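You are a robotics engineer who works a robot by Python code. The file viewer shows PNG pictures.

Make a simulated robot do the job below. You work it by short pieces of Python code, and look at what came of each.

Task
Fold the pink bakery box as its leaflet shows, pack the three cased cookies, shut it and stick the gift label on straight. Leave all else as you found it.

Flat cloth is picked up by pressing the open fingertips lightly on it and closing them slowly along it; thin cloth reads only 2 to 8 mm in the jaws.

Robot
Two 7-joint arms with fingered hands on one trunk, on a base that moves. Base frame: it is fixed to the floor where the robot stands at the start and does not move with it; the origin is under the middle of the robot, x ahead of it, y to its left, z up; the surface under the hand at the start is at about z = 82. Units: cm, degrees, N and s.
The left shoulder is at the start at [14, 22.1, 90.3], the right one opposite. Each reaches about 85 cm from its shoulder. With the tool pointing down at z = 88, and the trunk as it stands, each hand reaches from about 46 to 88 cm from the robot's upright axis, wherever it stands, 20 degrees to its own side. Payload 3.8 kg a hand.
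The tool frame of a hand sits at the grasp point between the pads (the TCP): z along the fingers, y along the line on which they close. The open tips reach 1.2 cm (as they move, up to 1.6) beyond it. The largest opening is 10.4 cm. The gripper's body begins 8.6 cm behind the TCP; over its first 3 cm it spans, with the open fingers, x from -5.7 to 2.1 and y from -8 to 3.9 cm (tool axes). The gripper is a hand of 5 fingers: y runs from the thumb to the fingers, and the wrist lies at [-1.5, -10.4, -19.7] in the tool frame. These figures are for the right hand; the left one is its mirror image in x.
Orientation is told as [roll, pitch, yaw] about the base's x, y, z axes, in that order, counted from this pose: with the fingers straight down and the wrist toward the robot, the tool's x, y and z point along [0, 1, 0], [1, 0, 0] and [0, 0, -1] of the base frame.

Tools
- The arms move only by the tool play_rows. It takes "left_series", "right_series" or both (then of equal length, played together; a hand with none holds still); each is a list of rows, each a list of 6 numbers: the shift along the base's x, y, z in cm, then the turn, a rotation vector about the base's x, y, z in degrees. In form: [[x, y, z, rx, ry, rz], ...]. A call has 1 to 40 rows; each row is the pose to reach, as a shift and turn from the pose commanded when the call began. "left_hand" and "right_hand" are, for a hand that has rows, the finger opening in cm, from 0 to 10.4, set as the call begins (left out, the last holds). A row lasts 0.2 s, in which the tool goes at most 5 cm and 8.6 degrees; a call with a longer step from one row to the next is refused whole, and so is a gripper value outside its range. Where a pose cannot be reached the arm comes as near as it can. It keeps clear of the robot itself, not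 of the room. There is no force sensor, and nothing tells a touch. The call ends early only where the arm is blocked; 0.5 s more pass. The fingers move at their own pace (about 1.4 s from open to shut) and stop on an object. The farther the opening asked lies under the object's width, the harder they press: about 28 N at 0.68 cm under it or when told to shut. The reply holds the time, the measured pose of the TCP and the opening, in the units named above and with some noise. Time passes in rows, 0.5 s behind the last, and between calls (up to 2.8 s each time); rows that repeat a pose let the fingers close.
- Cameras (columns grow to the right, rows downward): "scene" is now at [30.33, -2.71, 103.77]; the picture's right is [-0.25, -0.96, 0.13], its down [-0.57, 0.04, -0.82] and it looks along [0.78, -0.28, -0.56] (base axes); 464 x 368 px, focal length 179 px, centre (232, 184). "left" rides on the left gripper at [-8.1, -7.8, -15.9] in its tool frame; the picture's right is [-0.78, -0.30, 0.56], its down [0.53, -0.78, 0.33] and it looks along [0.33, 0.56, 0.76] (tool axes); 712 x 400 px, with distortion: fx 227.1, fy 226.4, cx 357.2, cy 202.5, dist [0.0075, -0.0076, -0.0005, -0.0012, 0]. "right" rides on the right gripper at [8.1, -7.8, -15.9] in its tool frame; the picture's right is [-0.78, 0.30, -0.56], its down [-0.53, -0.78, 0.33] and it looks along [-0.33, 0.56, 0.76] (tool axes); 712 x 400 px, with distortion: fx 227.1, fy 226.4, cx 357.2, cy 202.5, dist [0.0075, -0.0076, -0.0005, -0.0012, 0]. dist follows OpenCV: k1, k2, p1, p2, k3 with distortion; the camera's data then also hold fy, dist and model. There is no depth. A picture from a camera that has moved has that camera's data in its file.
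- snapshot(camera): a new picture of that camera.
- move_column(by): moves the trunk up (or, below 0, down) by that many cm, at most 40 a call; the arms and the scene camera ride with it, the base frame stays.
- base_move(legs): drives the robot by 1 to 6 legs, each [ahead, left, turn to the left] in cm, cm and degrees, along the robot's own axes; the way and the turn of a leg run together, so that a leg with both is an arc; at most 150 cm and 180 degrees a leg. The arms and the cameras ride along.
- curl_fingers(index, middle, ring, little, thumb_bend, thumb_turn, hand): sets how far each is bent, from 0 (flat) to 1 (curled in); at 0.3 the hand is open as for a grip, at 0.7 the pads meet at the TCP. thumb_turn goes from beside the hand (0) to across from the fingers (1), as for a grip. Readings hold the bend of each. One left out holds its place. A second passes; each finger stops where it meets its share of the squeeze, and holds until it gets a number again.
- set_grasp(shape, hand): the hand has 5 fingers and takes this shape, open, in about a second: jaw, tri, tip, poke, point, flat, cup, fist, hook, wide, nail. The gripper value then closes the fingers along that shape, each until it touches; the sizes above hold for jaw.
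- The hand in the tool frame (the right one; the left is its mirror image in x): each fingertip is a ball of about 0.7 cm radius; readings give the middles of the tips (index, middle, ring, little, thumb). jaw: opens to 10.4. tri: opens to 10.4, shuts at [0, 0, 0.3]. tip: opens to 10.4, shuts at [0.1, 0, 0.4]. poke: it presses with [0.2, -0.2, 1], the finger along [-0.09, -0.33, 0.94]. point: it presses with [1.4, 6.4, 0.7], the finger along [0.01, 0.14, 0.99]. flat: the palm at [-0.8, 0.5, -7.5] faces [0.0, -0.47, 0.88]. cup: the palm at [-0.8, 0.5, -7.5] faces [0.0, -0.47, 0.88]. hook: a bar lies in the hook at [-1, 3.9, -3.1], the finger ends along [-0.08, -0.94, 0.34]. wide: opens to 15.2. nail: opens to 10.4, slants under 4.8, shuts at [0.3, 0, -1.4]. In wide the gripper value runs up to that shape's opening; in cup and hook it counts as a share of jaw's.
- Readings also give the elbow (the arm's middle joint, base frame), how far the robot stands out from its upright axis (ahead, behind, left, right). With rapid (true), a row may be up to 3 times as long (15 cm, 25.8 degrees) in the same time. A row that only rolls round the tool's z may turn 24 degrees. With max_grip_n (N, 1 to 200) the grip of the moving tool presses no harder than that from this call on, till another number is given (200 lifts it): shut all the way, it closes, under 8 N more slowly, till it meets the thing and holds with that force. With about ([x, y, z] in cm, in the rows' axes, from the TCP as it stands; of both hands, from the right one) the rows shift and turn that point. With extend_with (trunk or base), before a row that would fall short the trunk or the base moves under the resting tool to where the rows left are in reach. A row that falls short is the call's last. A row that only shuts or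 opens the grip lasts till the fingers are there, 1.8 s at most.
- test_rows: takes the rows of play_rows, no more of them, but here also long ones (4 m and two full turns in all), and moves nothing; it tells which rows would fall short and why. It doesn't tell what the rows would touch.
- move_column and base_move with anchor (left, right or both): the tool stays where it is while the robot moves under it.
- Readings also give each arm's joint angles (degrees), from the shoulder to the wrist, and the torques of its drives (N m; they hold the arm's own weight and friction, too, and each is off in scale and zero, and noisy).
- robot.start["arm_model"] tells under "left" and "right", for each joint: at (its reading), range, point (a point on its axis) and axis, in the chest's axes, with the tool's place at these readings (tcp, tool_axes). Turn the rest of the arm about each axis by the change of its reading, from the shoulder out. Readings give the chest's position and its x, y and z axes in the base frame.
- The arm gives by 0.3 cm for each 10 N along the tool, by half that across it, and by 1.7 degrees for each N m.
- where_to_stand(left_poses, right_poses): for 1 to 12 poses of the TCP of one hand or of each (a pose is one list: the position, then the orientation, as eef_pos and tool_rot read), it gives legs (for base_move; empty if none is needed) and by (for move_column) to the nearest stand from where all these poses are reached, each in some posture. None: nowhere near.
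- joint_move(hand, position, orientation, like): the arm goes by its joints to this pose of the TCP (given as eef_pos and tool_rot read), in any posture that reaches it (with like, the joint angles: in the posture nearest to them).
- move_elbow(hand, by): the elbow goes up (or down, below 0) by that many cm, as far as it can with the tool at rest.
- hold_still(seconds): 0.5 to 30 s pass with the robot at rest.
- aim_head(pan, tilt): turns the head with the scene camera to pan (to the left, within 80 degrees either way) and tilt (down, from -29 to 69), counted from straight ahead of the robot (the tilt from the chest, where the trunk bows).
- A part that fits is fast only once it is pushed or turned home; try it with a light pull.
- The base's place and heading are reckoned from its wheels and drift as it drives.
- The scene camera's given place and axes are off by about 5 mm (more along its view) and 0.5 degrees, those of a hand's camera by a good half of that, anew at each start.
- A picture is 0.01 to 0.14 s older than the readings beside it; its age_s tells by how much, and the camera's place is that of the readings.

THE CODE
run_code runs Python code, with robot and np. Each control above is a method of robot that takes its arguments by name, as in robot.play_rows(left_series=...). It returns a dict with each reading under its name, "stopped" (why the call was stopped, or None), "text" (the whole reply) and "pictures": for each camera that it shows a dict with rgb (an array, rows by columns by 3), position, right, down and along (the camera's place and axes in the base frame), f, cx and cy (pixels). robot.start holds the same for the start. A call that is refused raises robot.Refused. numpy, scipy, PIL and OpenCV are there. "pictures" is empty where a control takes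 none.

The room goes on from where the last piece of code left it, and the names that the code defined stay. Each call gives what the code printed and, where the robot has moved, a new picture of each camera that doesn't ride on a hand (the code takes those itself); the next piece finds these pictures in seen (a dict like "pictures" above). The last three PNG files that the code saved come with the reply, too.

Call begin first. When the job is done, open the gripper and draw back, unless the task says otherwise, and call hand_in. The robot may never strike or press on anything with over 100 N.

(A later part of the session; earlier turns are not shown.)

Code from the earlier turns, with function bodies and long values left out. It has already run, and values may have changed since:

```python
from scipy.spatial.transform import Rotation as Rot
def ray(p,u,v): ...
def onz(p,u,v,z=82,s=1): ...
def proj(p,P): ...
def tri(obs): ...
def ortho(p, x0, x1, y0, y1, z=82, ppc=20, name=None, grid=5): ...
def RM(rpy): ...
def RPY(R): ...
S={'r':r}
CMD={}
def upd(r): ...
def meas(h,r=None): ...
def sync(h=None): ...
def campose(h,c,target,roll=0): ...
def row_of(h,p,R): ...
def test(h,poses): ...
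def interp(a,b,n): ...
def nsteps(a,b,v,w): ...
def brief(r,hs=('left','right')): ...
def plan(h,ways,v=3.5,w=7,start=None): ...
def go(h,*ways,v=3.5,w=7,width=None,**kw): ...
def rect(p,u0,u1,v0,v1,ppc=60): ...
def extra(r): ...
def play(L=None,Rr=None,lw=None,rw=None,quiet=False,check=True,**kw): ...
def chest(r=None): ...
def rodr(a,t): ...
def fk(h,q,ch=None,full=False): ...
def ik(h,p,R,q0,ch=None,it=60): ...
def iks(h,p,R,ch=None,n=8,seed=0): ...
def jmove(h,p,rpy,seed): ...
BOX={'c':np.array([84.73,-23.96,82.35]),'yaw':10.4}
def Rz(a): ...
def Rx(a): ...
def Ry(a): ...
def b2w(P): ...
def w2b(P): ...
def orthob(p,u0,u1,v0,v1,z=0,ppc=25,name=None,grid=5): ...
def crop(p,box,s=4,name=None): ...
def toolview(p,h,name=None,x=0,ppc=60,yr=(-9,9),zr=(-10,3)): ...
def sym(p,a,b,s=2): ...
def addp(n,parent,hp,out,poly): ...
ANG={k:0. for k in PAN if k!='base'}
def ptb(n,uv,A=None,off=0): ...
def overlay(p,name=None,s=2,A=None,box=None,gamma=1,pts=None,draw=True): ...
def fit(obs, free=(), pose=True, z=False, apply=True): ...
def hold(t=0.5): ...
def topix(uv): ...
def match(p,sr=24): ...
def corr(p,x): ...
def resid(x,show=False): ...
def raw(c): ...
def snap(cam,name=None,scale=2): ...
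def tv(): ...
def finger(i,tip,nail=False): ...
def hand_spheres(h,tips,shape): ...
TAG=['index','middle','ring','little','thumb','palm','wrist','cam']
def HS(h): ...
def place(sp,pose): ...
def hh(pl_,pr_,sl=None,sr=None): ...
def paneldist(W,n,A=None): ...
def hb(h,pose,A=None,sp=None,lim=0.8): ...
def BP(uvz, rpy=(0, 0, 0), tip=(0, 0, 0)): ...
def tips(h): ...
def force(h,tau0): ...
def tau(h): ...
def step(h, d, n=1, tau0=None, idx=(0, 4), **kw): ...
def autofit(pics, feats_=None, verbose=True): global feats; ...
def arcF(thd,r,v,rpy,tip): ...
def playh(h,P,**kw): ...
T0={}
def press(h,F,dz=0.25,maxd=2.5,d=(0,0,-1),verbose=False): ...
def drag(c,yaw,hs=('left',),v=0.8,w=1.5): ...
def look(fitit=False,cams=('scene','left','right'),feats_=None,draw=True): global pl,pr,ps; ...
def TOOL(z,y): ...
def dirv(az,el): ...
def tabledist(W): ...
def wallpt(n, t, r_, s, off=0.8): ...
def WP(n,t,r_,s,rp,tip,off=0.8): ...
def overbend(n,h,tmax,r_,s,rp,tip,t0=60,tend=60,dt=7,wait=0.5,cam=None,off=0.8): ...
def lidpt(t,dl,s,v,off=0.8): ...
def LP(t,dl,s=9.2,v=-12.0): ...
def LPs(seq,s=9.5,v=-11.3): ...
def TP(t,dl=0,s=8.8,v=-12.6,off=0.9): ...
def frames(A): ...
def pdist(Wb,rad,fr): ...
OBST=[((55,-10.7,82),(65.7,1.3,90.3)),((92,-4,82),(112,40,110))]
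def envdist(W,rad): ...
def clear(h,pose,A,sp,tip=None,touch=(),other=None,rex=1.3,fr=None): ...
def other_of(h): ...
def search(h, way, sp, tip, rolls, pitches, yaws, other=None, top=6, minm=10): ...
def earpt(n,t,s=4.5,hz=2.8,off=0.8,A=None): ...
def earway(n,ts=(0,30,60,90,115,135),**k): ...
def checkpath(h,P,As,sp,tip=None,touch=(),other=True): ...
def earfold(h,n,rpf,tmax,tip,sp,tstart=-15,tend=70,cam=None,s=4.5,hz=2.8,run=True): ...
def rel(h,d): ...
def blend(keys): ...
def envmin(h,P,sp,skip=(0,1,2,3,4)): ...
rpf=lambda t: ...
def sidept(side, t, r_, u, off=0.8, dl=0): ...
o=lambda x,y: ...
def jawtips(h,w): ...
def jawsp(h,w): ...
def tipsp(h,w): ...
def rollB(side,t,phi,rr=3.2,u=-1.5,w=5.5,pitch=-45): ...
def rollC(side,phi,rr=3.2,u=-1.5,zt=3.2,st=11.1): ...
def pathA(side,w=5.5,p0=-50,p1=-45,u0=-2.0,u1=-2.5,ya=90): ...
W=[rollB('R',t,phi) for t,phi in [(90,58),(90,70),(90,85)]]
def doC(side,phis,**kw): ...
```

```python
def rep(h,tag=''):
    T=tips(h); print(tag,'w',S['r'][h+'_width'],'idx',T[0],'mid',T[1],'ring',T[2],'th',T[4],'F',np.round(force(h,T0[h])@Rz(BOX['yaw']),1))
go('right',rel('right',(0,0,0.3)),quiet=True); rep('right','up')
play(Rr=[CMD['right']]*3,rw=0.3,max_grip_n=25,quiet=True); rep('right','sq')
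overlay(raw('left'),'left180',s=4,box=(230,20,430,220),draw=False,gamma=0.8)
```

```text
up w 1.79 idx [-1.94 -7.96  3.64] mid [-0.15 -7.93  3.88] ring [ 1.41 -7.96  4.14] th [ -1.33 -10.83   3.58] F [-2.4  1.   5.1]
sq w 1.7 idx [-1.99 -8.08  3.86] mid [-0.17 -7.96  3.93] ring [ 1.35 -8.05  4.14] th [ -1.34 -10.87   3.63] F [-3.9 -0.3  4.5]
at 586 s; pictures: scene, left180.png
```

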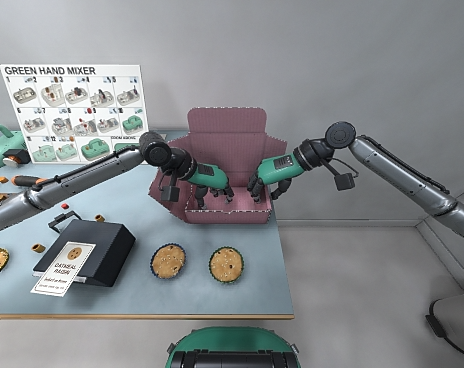

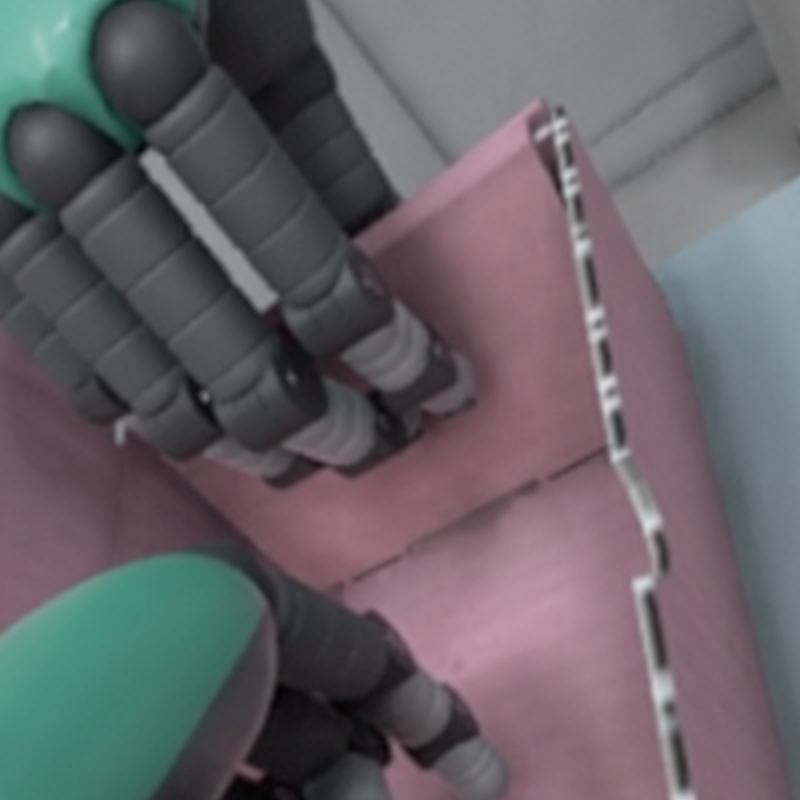

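```python
p=raw('left')
for px in [(335,590),(380,570),(480,510),(580,465)]:
    o,d=ray(p,230+(px[0]+.5)/4-.5,20+(px[1]+.5)/4-.5); t=(BOX['c'][2]+0.1-o[2])/d[2]; print(w2b(o+t*d))
def tiltabout(h,pt_tool,dpitch):
    p,R=CMD[h]; c=p+R@pt_tool; R2=R@Rot.from_rotvec([dpitch,0,0],degrees=True).as_matrix()
    return c-R2@pt_tool,R2
thp=np.array(S['r']['right_fingertips'][4])
print(RPY(Rz(-BOX['yaw'])@tiltabout('right',thp,-5)[1]),RPY(Rz(-BOX['yaw'])@CMD['right'][1]))
```

```text
[ 4.9 -7.5  0.1]
[ 3.13 -7.37  0.1 ]
[-0.46 -7.62  0.1 ]
[-3.57 -7.38  0.1 ]
[  0.  -10.8  90. ] [ 0.  -5.8 90. ]
at 586 s; pictures: none, as the robot has not moved
```

```python
for k in range(3):
    thp=np.array(S['r']['right_fingertips'][4])
    go('right',tiltabout('right',thp,-4),width=0,max_grip_n=30,quiet=True); rep('right',k)
overlay(raw('left'),'left180',s=4,box=(230,20,430,220),draw=False,gamma=0.8)
overlay(raw('right'),'right180',s=5,box=(260,150,460,320),draw=False,gamma=0.8)
```

```text
0 w 1.53 idx [-2.03 -8.07  3.83] mid [-0.23 -8.06  3.85] ring [ 1.54 -8.14  4.26] th [ -1.34 -10.79   3.5 ] F [-4.9 -2.   2.5]
1 w 1.51 idx [-1.98 -8.26  3.92] mid [-0.18 -8.24  3.94] ring [ 1.59 -8.34  4.35] th [ -1.27 -10.94   3.4 ] F [-5.5 -2.1  0.9]
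2 w 1.49 idx [-1.75 -8.13  4.02] mid [-0.3  -8.08  4.17] ring [ 1.33 -8.11  4.41] th [ -1.23 -10.76   3.47] F [-7.4 -2.2 -0.3]
at 588 s; pictures: scene, left180.png, right180.png
```

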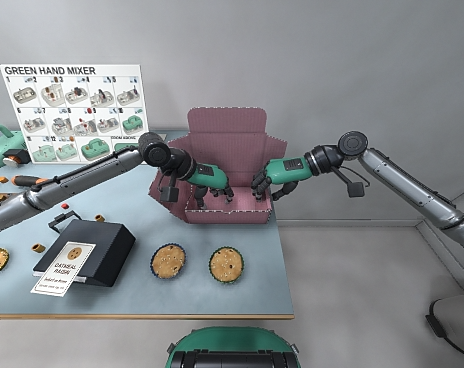

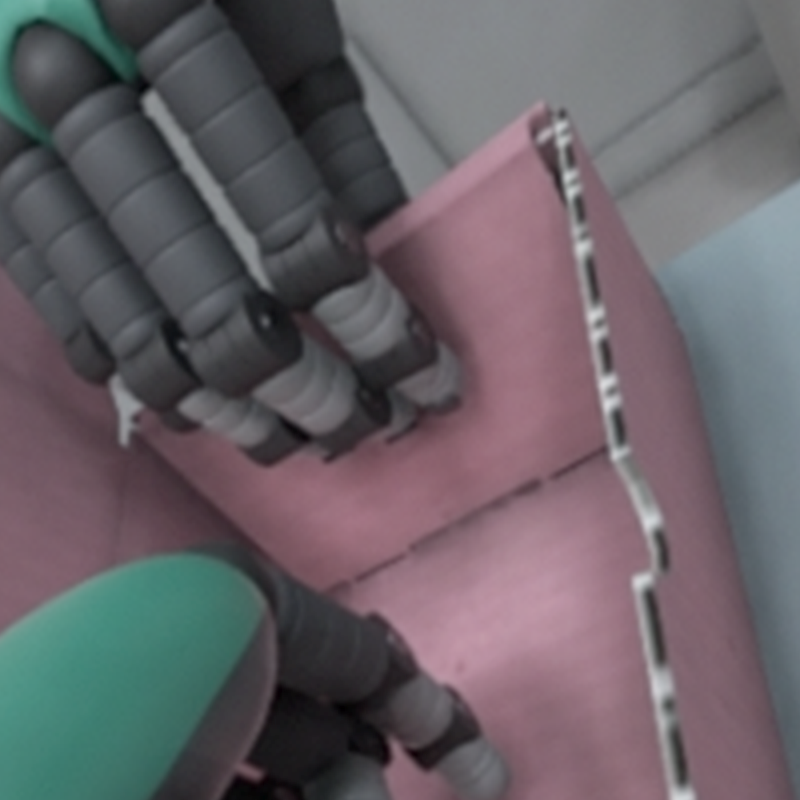

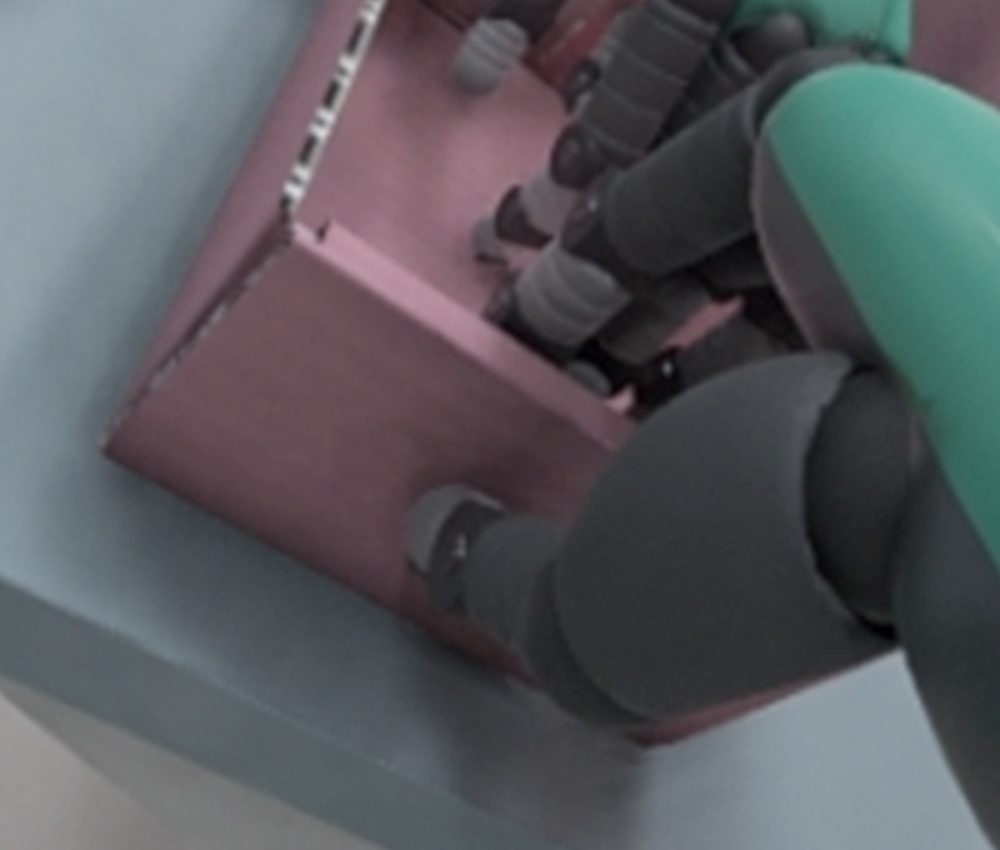

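```python
pl=raw('left'); pr=raw('right')
overlay(pl,'l1',s=12,box=(345,30,405,90),draw=False,gamma=0.8)
overlay(pl,'l2',s=10,box=(300,115,400,185),draw=False,gamma=0.7)
overlay(pr,'r1',s=12,box=(300,175,370,235),draw=False,gamma=0.8)
```

```text
at 588 s; pictures: l1.png, l2.png, r1.png
```

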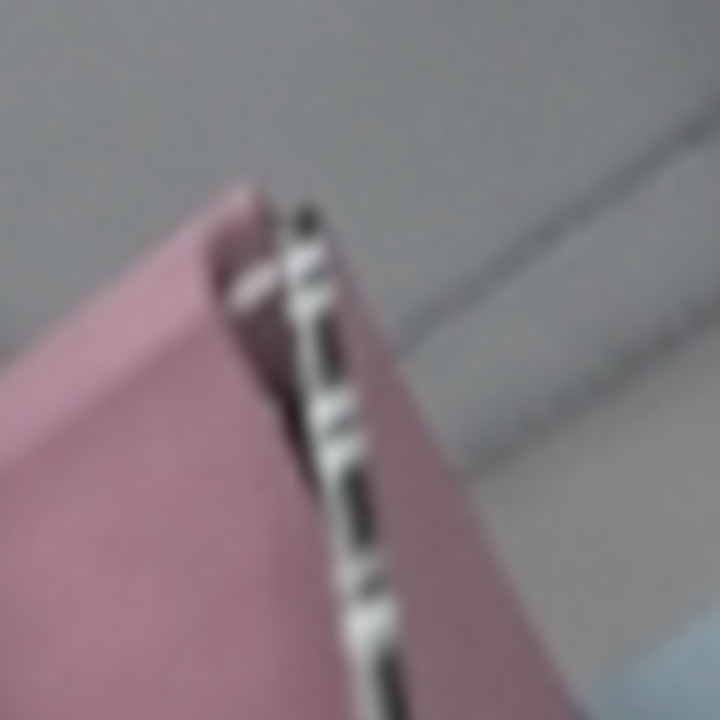

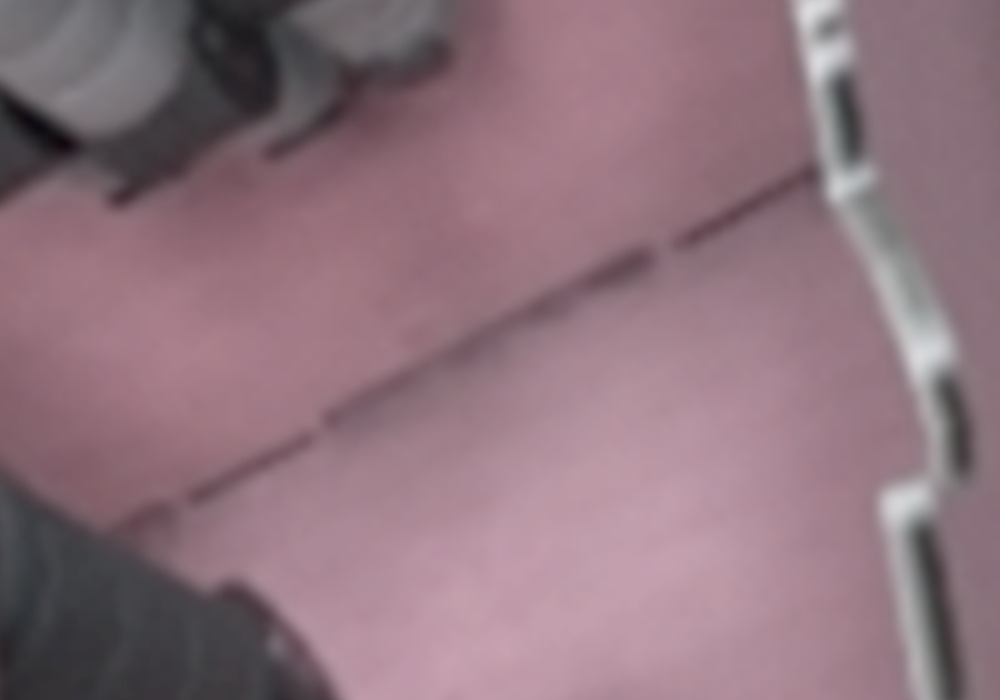

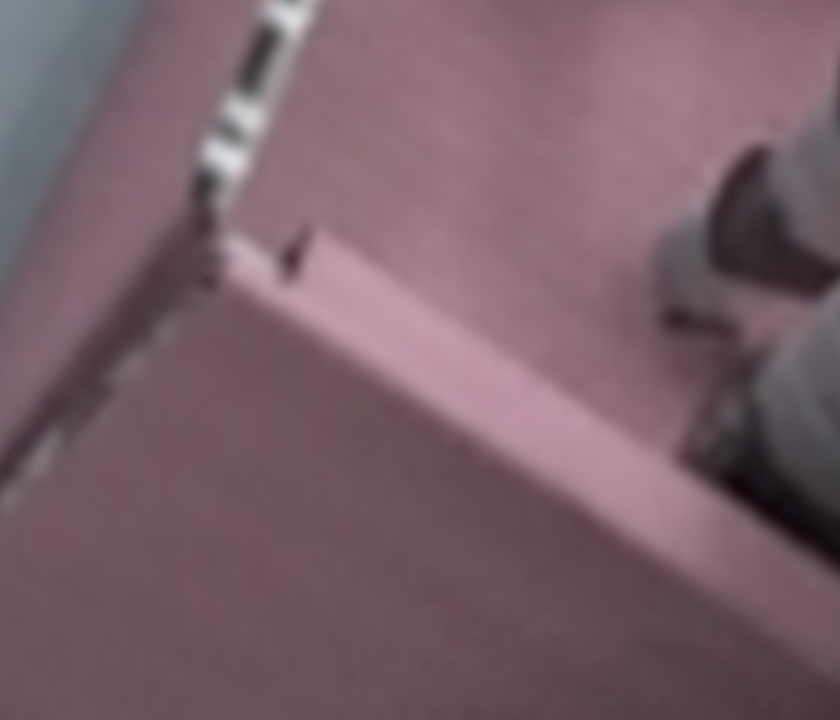

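```python
def pinchpose(side,w,zt,pitch,st=11.05,u=-1.4):
    h='left' if side=='L' else 'right'; s=1 if side=='L' else -1; T=jawtips(h,w)
    return BP((u,s*st,zt),(0,pitch,-90*s),np.array([0,T[4][1],T[4][2]]))
A=dict(ANG,sR=90,tR=105,iR=55)
p1=pinchpose('R',3.0,3.4,-5); p2=pinchpose('R',3.0,1.9,5)
print(hb('right',p2,A,jawsp('right',3),0.8),hh(CMD['left'],p2,None,jawsp('right',3)),w2b(p2[0]+jawtips('right',3)@p2[1].T))
go('right',p1,width=3.0,v=0.5,w=3,quiet=True); rep('right','open')
go('right',p2,v=0.5,w=3,quiet=True); rep('right','low')
overlay(raw('left'),'l1',s=4,box=(230,20,430,220),draw=False,gamma=0.8)
for w in (2.4,1.8,1.2):
    go('right',pinchpose('R',w,1.9,5),width=w-0.3,max_grip_n=30,quiet=True); rep('right',w)
overlay(raw('left'),'l2',s=4,box=(230,20,430,220),draw=False,gamma=0.8)
```

```text
{'base': (0.7, 'middle', 'in'), 'eFR': (0.4, 'thumb', 'out'), 'sR': (0.0, 'thumb', 'out'), 'tR': (0.5, 'thumb', 'in'), 'iR': (0.5, 'middle', 'out')} (np.float64(1.4), 'index', 'middle') [[ -2.    -6.58   1.41]
 [ -0.3   -6.58   1.38]
 [  1.33  -6.44   1.77]
 [  2.83  -6.27   3.16]
 [ -1.4  -11.05   1.9 ]]
open w 3.34 idx [-1.75 -6.7   3.58] mid [ 0.   -6.45  3.46] ring [ 1.63 -6.76  3.88] th [ -1.19 -11.07   3.19] F [-3.1 -5.1  0.8]
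low w 2.74 idx [-1.82 -6.61  1.31] mid [-0.08 -6.49  1.24] ring [ 1.58 -6.88  1.68] th [ -1.22 -10.89   1.7 ] F [-4.1 -4.4  1.7]
2.4 w 2.3 idx [-1.74 -7.69  1.35] mid [-0.04 -7.62  1.38] ring [ 1.56 -7.73  1.57] th [ -1.19 -10.89   1.75] F [-4.3 -8.5  0.6]
1.8 w 1.67 idx [-2.   -8.82  1.48] mid [-0.16 -8.62  1.49] ring [ 1.41 -8.62  1.71] th [ -1.28 -10.65   1.68] F [ -2.6 -10.8  -2.8]
1.2 w 1.08 idx [-1.92 -8.86  1.47] mid [-0.18 -8.77  1.51] ring [ 1.34 -8.63  1.91] th [ -1.4  -10.62   1.82] F [-2.7 -7.5 -1. ]
at 594 s; pictures: scene, l1.png, l2.png
```

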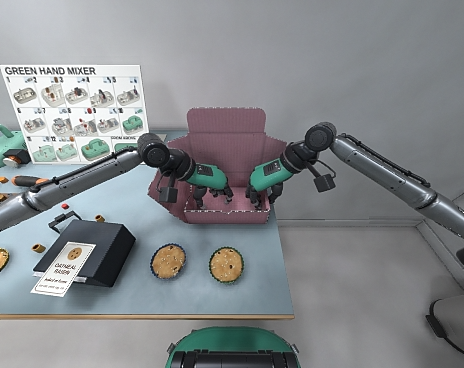

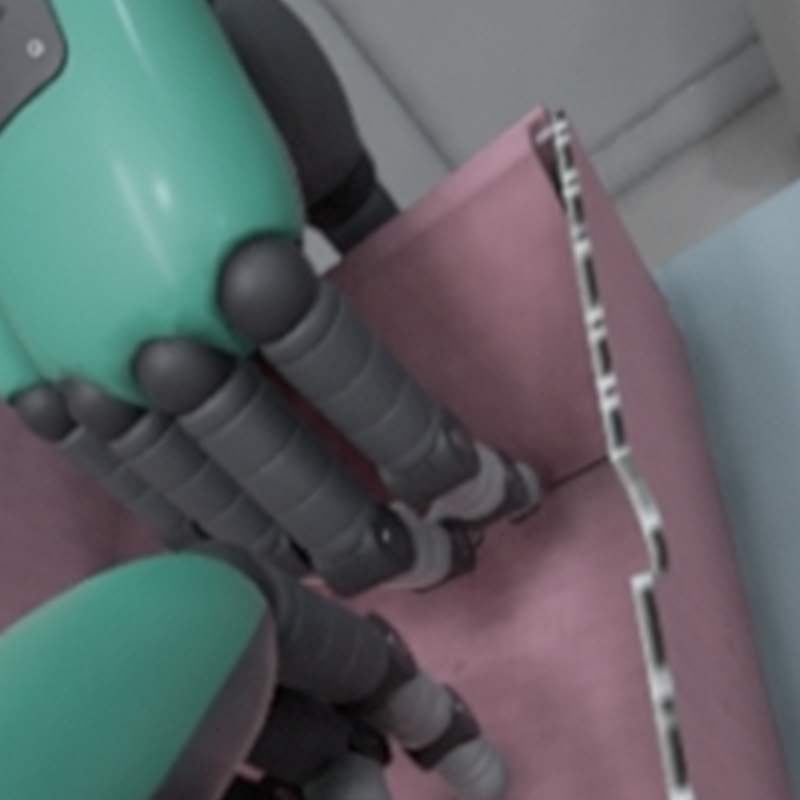

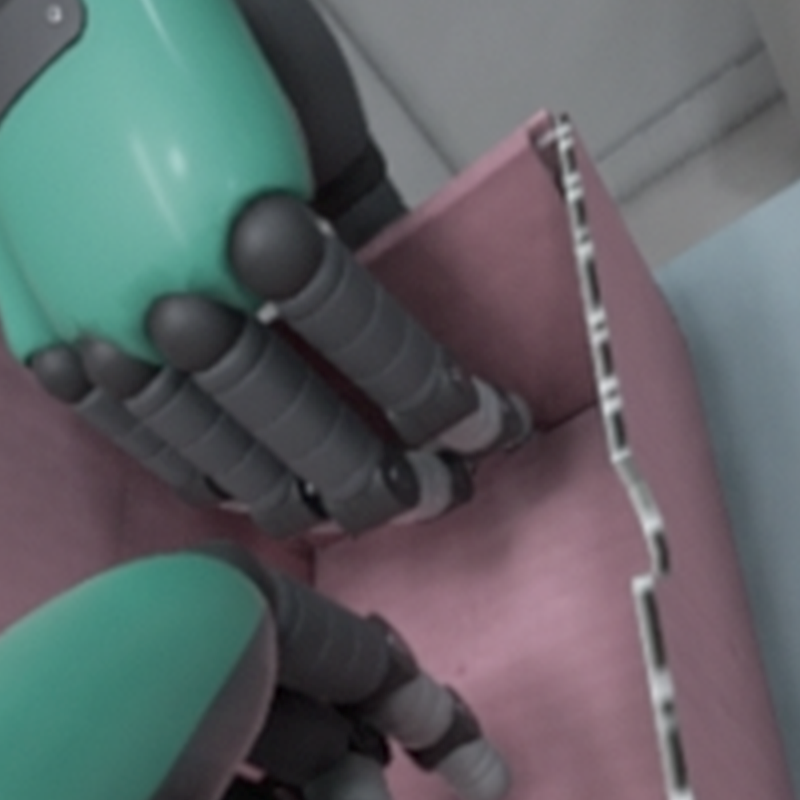

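```python
go('right',pinchpose('R',0.8,1.9,4),width=0,max_grip_n=30,quiet=True); hold(0.5); rep('right','sq')
go('right',pinchpose('R',2.6,1.9,0,st=11.7),width=2.6,quiet=True); hold(0.5); rep('right','open')
go('right',rel('right',(0,-0.2,7.5)),v=1.5,quiet=True)
go('right',BP((-3,-14,14),(0,-15,80)),quiet=True)
ANG.update(sR=90,tR=90,iR=90)
look(cams=('scene','right'))
overlay(pl,'l2',s=5,box=(230,20,430,220),draw=False,gamma=0.8)
```

```text
sq w 0.93 idx [-2.09 -8.89  1.46] mid [-0.32 -8.87  1.6 ] ring [ 1.33 -8.74  1.93] th [ -1.43 -10.67   1.73] F [-1.3 -2.9 -4.9]
open w 2.69 idx [-2.11 -7.54  1.72] mid [-0.38 -7.55  1.81] ring [ 1.31 -7.58  2.13] th [ -1.42 -11.75   1.91] F [-3.7 -3.1  0.7]
at 600 s; pictures: scene, scene.png, right.png, l2.png
```

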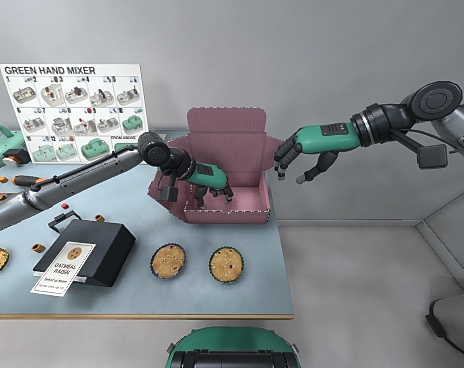

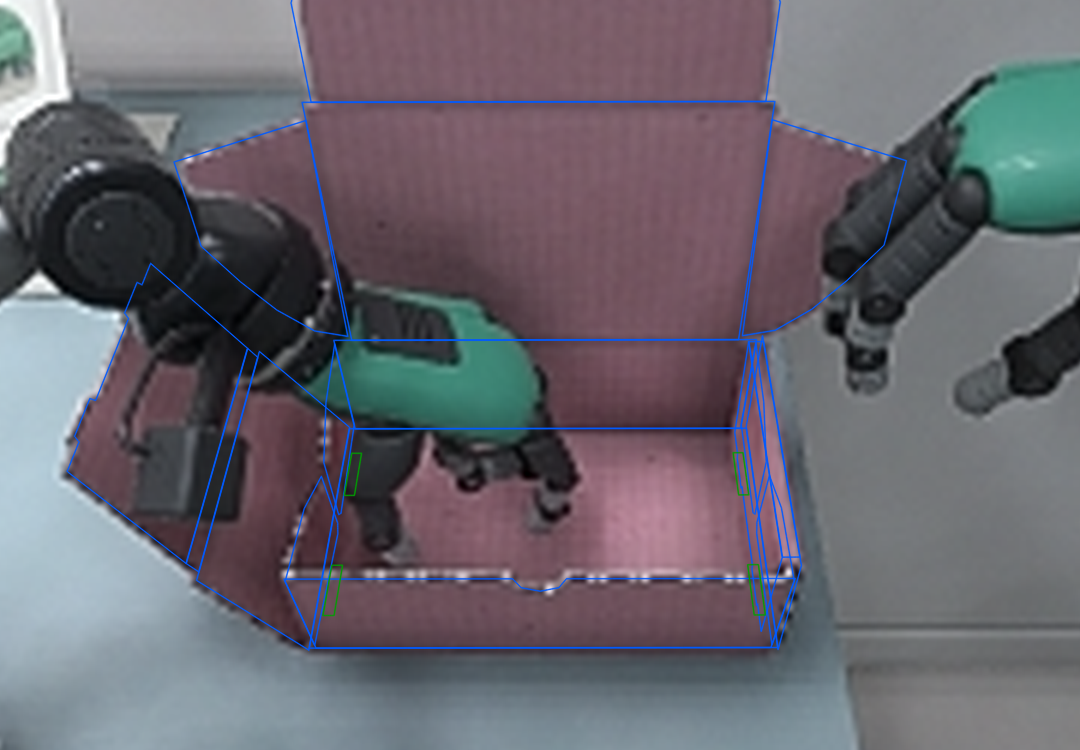

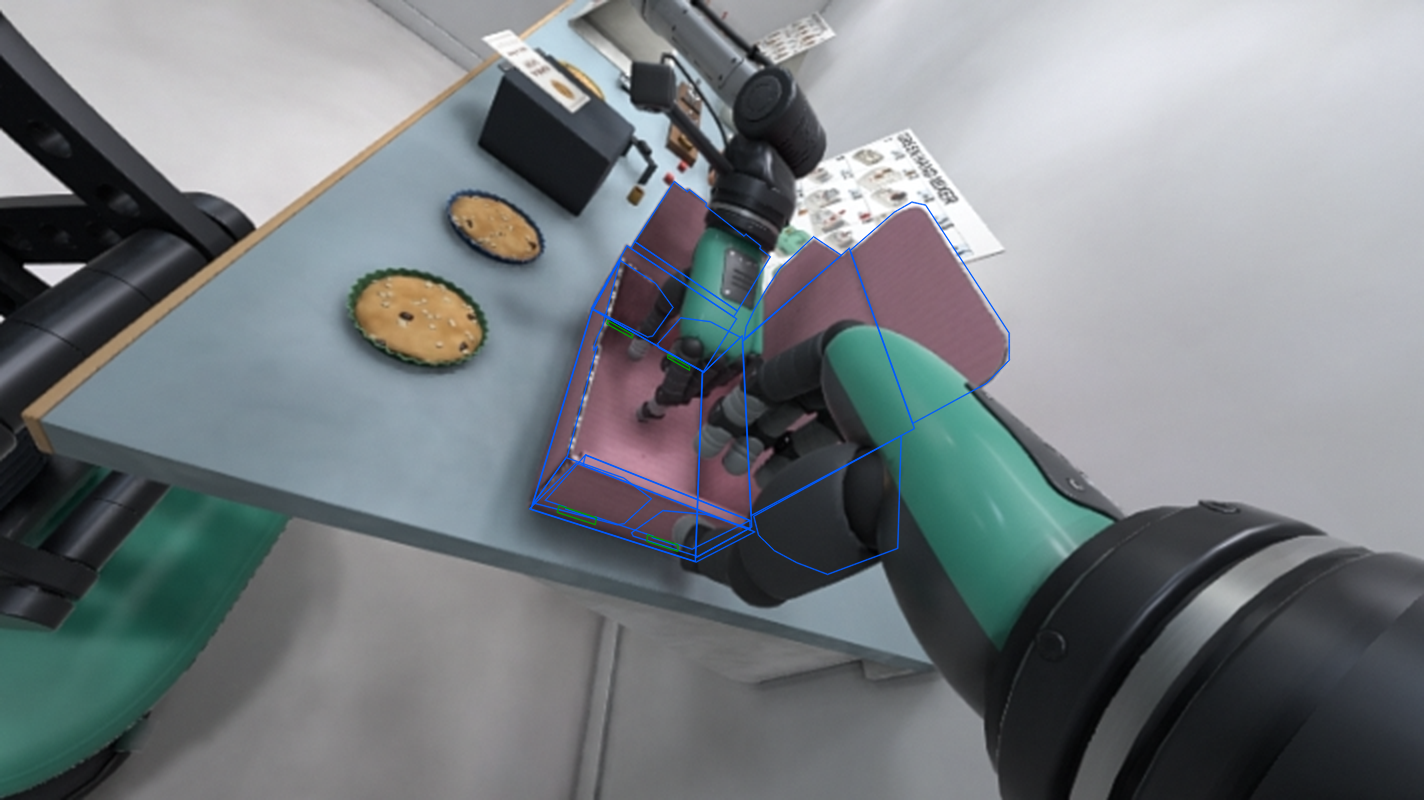

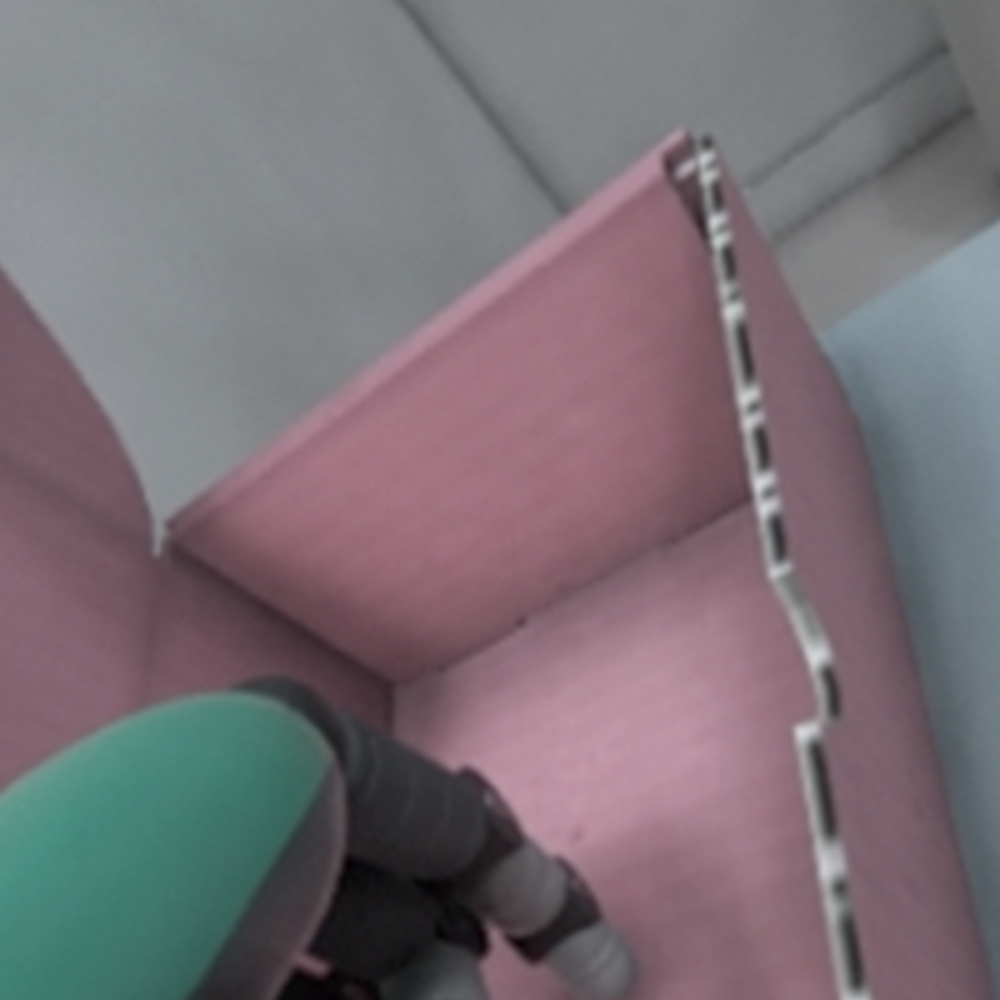

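```python
go('left',rel('left',(0,0,3)),rel('left',(-0.5,0,13.5)),BP((-3,16,17),(0,-20,-85)),v=2.5,quiet=True,max_grip_n=200)
upd(robot.set_grasp(shape='jaw',hand='left')); upd(robot.set_grasp(shape='tip',hand='right'))
go('right',BP((-1.5,-3.6,10),(0,0,75),(0,0,0.4)),width=5,quiet=True); hold(0.7)
Rh=BP((-1,-3.6,1.6),(0,0,75),(0,0,0.4))
P=plan('right',[Rh],v=2); checkpath('right',P,ANG,HS('right'))
play(Rr=P); press('right',20)
p0,w,A=rollB('L',50,0); off=lambda p,d:(p[0]+Rz(BOX['yaw'])@np.array(d,float),p[1])
Q=plan('left',[off(p0,(0,3,12)),off(p0,(0,2.5,1))],v=2.5)
checkpath('left',Q,ANG,jawsp('left',5.5))
WB=[rollB('L',t,phi) for t,phi in [(52,0),(62,4),(70,12),(80,22),(90,32),(90,45),(90,58),(90,70),(90,85)]]
sp=jawsp('left',5.5)
for p,w,A in WB:
    W=place(sp,p); E=envdist(W[:,:3],sp[:,3]); print(round(float(E.min()),1),TAG[int(sp[E.argmin(),4])],end='; ')
print(test('left',Q+plan('left',[x[0] for x in WB],start=Q[-1])).split('\n')[0])
print(OBST)
```

```text
min clearance 0.94 ('base', 'index') at 4 of 5
right pos [ 78.5  -35.65  84.12] rpy [ 0.   0.  81.4] err [ 0.12  0.03 -0.08] [-0.  -0.   0.4] w 4.94 elbow [62.33, -74.03, 97.92]
right pressed 1.95 F [-1.45 -2.05 23.46] tips [-0.16 -0.56  0.82 -0.3  -4.19  5.95 -1.86 -6.74  0.97]
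min clearance 2.33 ('env', 'thumb') at 8 of 9
1.8 cam; 2.3 cam; 3.2 cam; 3.7 cam; 3.7 cam; 3.4 cam; 2.9 cam; 2.4 cam; 1.6 cam; every row is in reach
[((55, -10.7, 82), (65.7, 1.3, 90.3)), ((92, -4, 82), (112, 40, 110)), ((64, -1, 82), (76, 26, 86.5)), ((76, 13, 82), (84, 40, 85))]
at 614 s; pictures: scene
```

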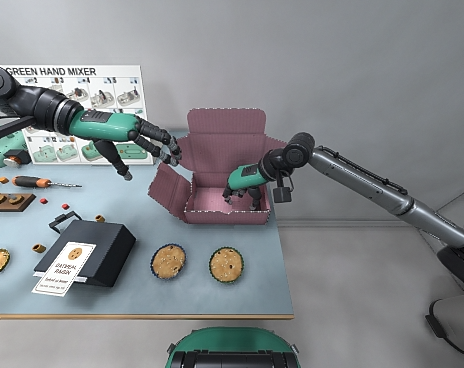

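```python
play(L=Q,lw=5.5,quiet=True); print(tips('left'))
T0['left']=tau('left')
WB=[rollB('L',t,phi,pitch=-43) for t,phi in [(54,0),(62,4),(70,12),(80,22),(90,32),(90,45),(90,58),(90,70),(90,85)]]
go('left',*[x[0] for x in WB[:6]],v=1.0,w=4,quiet=True); rep('left','45')
ANG.update({k:WB[5][2][k] for k in ('sL','tL','iL')})
look()
```

```text
[[-1.9  20.33  8.15]
 [-0.23 20.21  8.28]
 [ 1.29 20.38  8.52]
 [ 2.84 21.18  9.59]
 [-1.43 25.13  3.39]]
45 w 5.5 idx [-2.21  8.39 10.14] mid [-0.44  8.39 10.16] ring [ 1.08  8.54 10.4 ] th [-1.61 13.45  5.41] F [-1.9  7.4  2.6]
at 620 s; pictures: scene, scene.png, left.png, right.png
```

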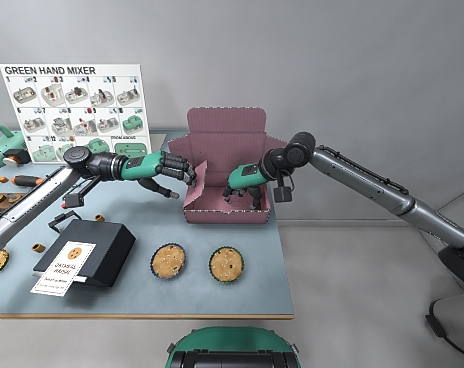

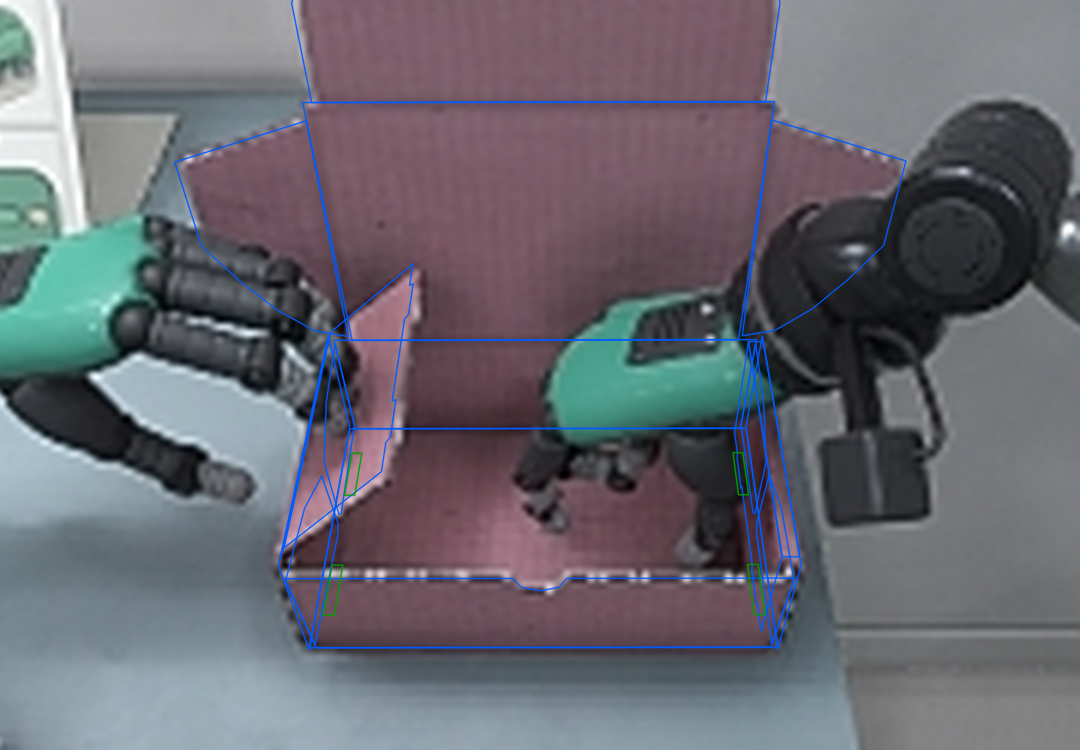

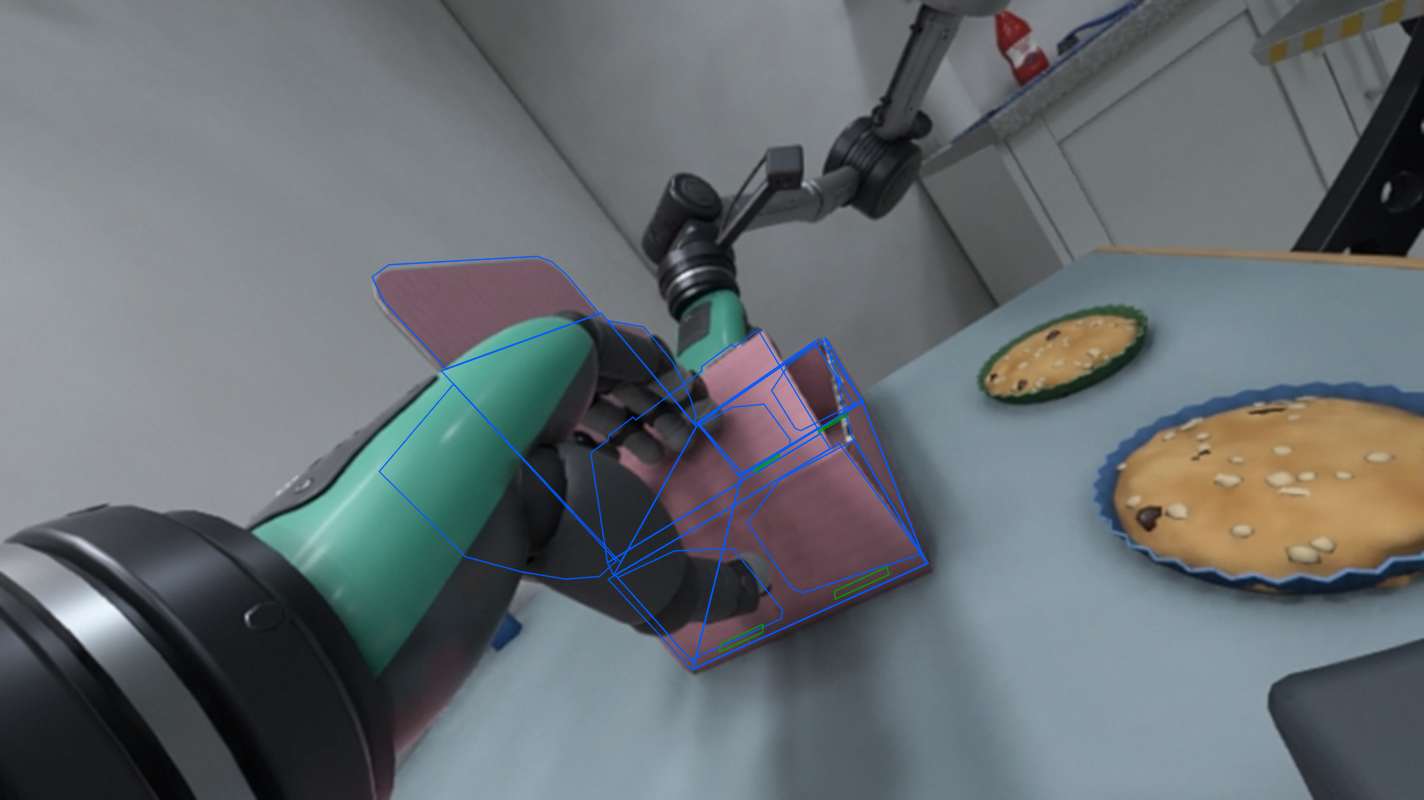

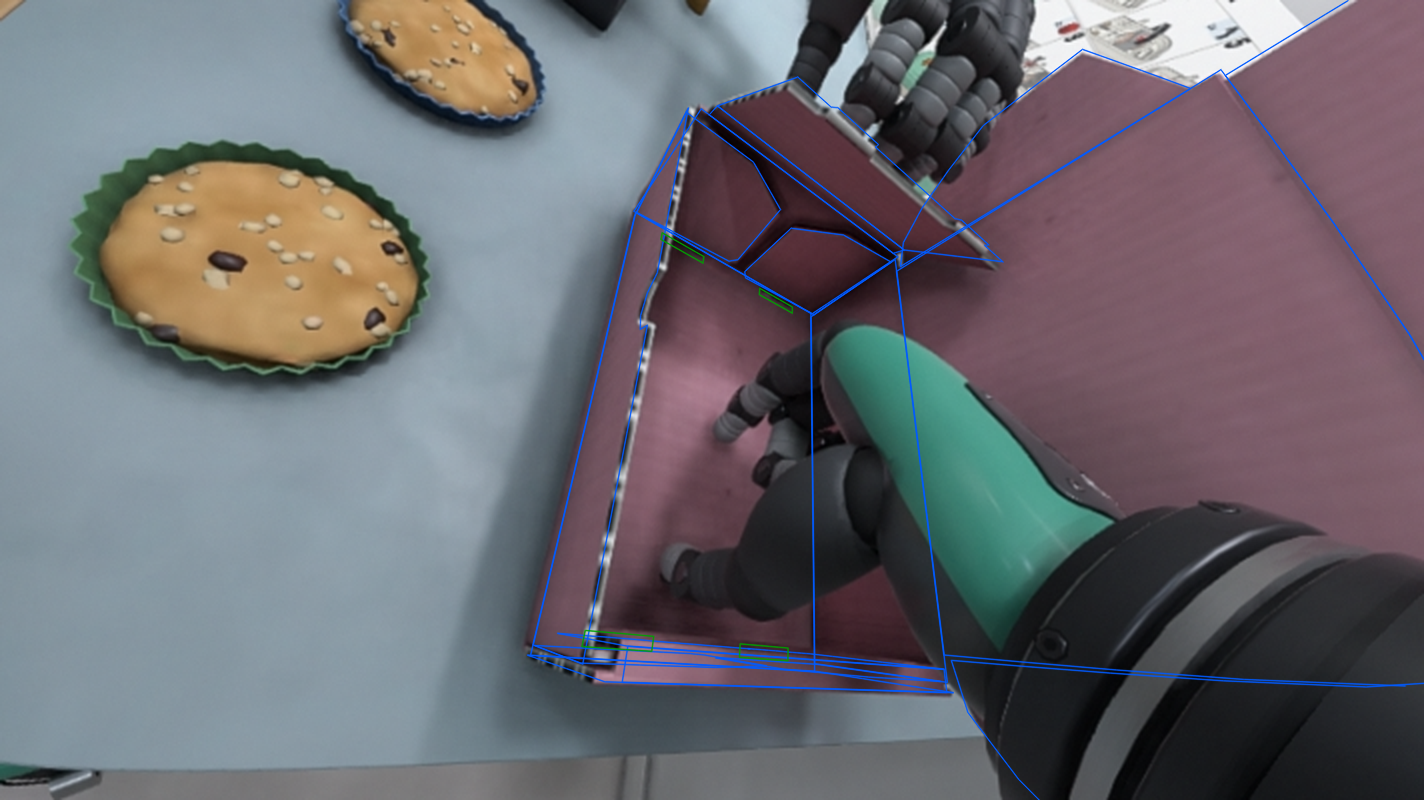

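```python
go('left',*[x[0] for x in WB[6:]],v=0.7,w=4,quiet=True); rep('left','85')
for phi in (88,102):
    p,w,A,pi=rollC('L',phi,zt=3.7); sp=jawsp('left',w); W=place(sp,p); print(round(pi),envdist(W[:,:3],sp[:,3]).min())
doC('L',[90,104,118],zt=3.7); doC('L',[132,145,155,165],zt=3.3)
overlay(raw('right'),'r1',s=4,box=(290,20,490,220),draw=False,gamma=0.8)
```

```text
85 w 5.55 idx [-2.07  6.71  8.16] mid [-0.36  6.54  8.14] ring [1.22 6.87 8.42] th [-1.47 11.78  3.43] F [-1.3  6.7  3.9]
-44 1.9106730170082935
-37 3.150000000000005
90 w 4.65 5.01 idx [-2.14  6.58  7.81] mid [-0.41  6.4   7.89] th [-1.5  11.28  3.5 ] F [-1.  10.6  3.4]
104 w 4.23 4.71 idx [-2.06  6.38  6.97] mid [-0.23  6.26  7.11] th [-1.42 11.38  3.55] F [-2.6 11.1  5.6]
118 w 3.74 4.27 idx [-2.05  6.25  6.19] mid [-0.42  6.26  6.25] th [-1.56 11.35  3.62] F [-2.5  9.   5.5]
132 w 3.33 4.02 idx [-2.16  6.41  5.33] mid [-0.39  6.24  5.38] th [-1.54 11.21  3.13] F [-2.1  8.7  6.9]
145 w 2.71 3.77 idx [-2.06  6.54  4.7 ] mid [-0.42  6.56  4.81] th [-1.52 11.3   3.34] F [-4.   7.1  6.1]
155 w 2.21 3.4 idx [-2.01  6.93  4.21] mid [-0.26  6.8   4.25] th [-1.46 11.43  3.27] F [-4.6  5.9  6.7]
165 w 1.68 2.46 idx [-2.04  8.1   3.63] mid [-0.34  7.93  3.69] th [-1.57 11.36  3.27] F [-5.   9.9  3.4]
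at 629 s; pictures: scene, r1.png
```

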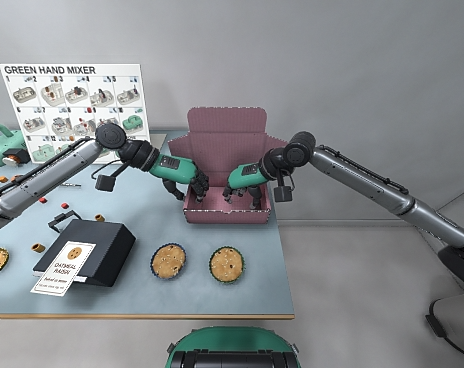

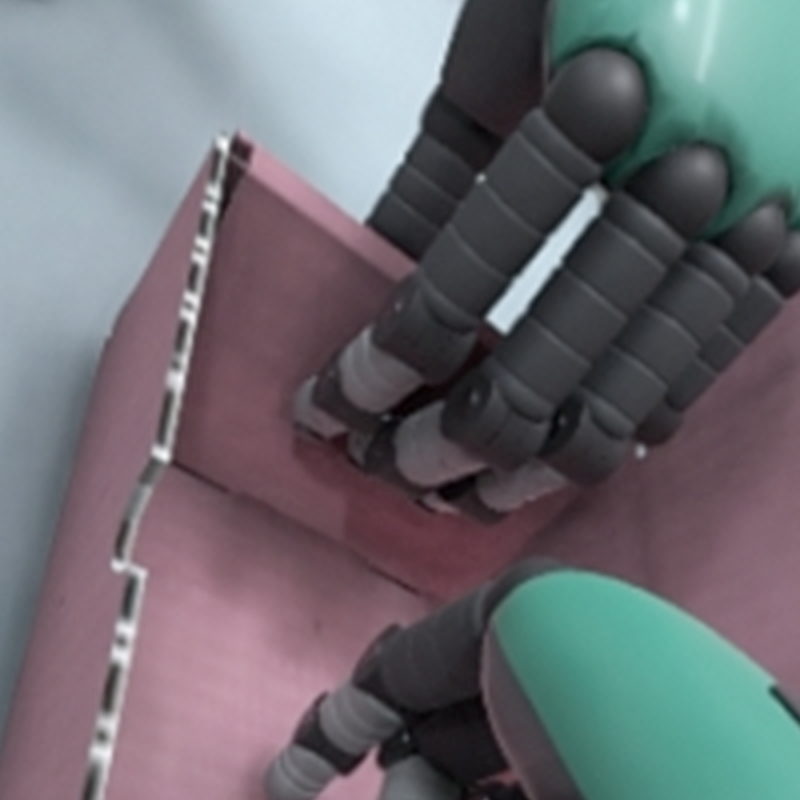

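```python
go('left',pinchpose('L',1.7,3.3,-8,st=11.35),width=0.5,max_grip_n=25,quiet=True); rep('left','wedge')
p1=pinchpose('L',3.0,3.4,-5,st=11.4); p2=pinchpose('L',3.0,1.9,4,st=11.4)
print(hh(p2,CMD['right'],jawsp('left',3),None))
go('left',p1,width=3.0,v=0.5,w=3,quiet=True); rep('left','open')
overlay(raw('right'),'r1',s=4,box=(290,20,490,220),draw=False,gamma=0.8)
go('left',p2,v=0.5,w=3,quiet=True); rep('left','low')
for w in (2.4,1.8,1.2):
    go('left',pinchpose('L',w,1.9,4,st=11.3),width=w-0.3,max_grip_n=30,quiet=True); rep('left',w)
go('left',pinchpose('L',0.8,1.9,4,st=11.3),width=0,max_grip_n=30,quiet=True); hold(0.5); rep('left','sq')
overlay(raw('right'),'r2',s=4,box=(290,20,490,220),draw=False,gamma=0.8)
```

```text
wedge w 2.09 idx [-2.03  8.26  3.53] mid [-0.22  8.32  3.45] ring [1.33 8.08 3.91] th [-1.44 11.21  3.22] F [-5.5  9.3  6.1]
(np.float64(1.7), 'middle', 'index')
open w 3.11 idx [-1.88  7.1   3.62] mid [-0.2   7.07  3.66] ring [1.41 7.05 3.96] th [-1.42 11.37  3.32] F [-5.   7.9  4.5]
low w 2.84 idx [-1.8   6.92  1.45] mid [-0.09  6.94  1.28] ring [1.58 7.14 1.71] th [-1.22 11.32  1.76] F [-4.4  6.6  5. ]
2.4 w 2.29 idx [-1.86  8.11  1.39] mid [-0.17  8.07  1.52] ring [1.48 8.01 1.71] th [-1.3  11.25  1.6 ] F [-3.6 12.4  0.7]
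1.8 w 1.69 idx [-1.91  9.07  1.22] mid [-0.17  9.01  1.35] ring [1.36 8.81 1.51] th [-1.46 10.87  1.58] F [-3.4 13.7 -0.2]
1.2 w 1.21 idx [-1.85  9.01  1.44] mid [-0.28  8.99  1.48] ring [1.35 8.8  1.76] th [-1.36 10.9   1.7 ] F [-2.9  9.6  1.6]
sq w 0.89 idx [-1.91  9.08  1.43] mid [-0.36  9.02  1.48] ring [1.22 8.93 1.69] th [-1.44 10.87  1.64] F [-2.8  5.8 -0.7]
at 636 s; pictures: scene, r1.png, r2.png
```

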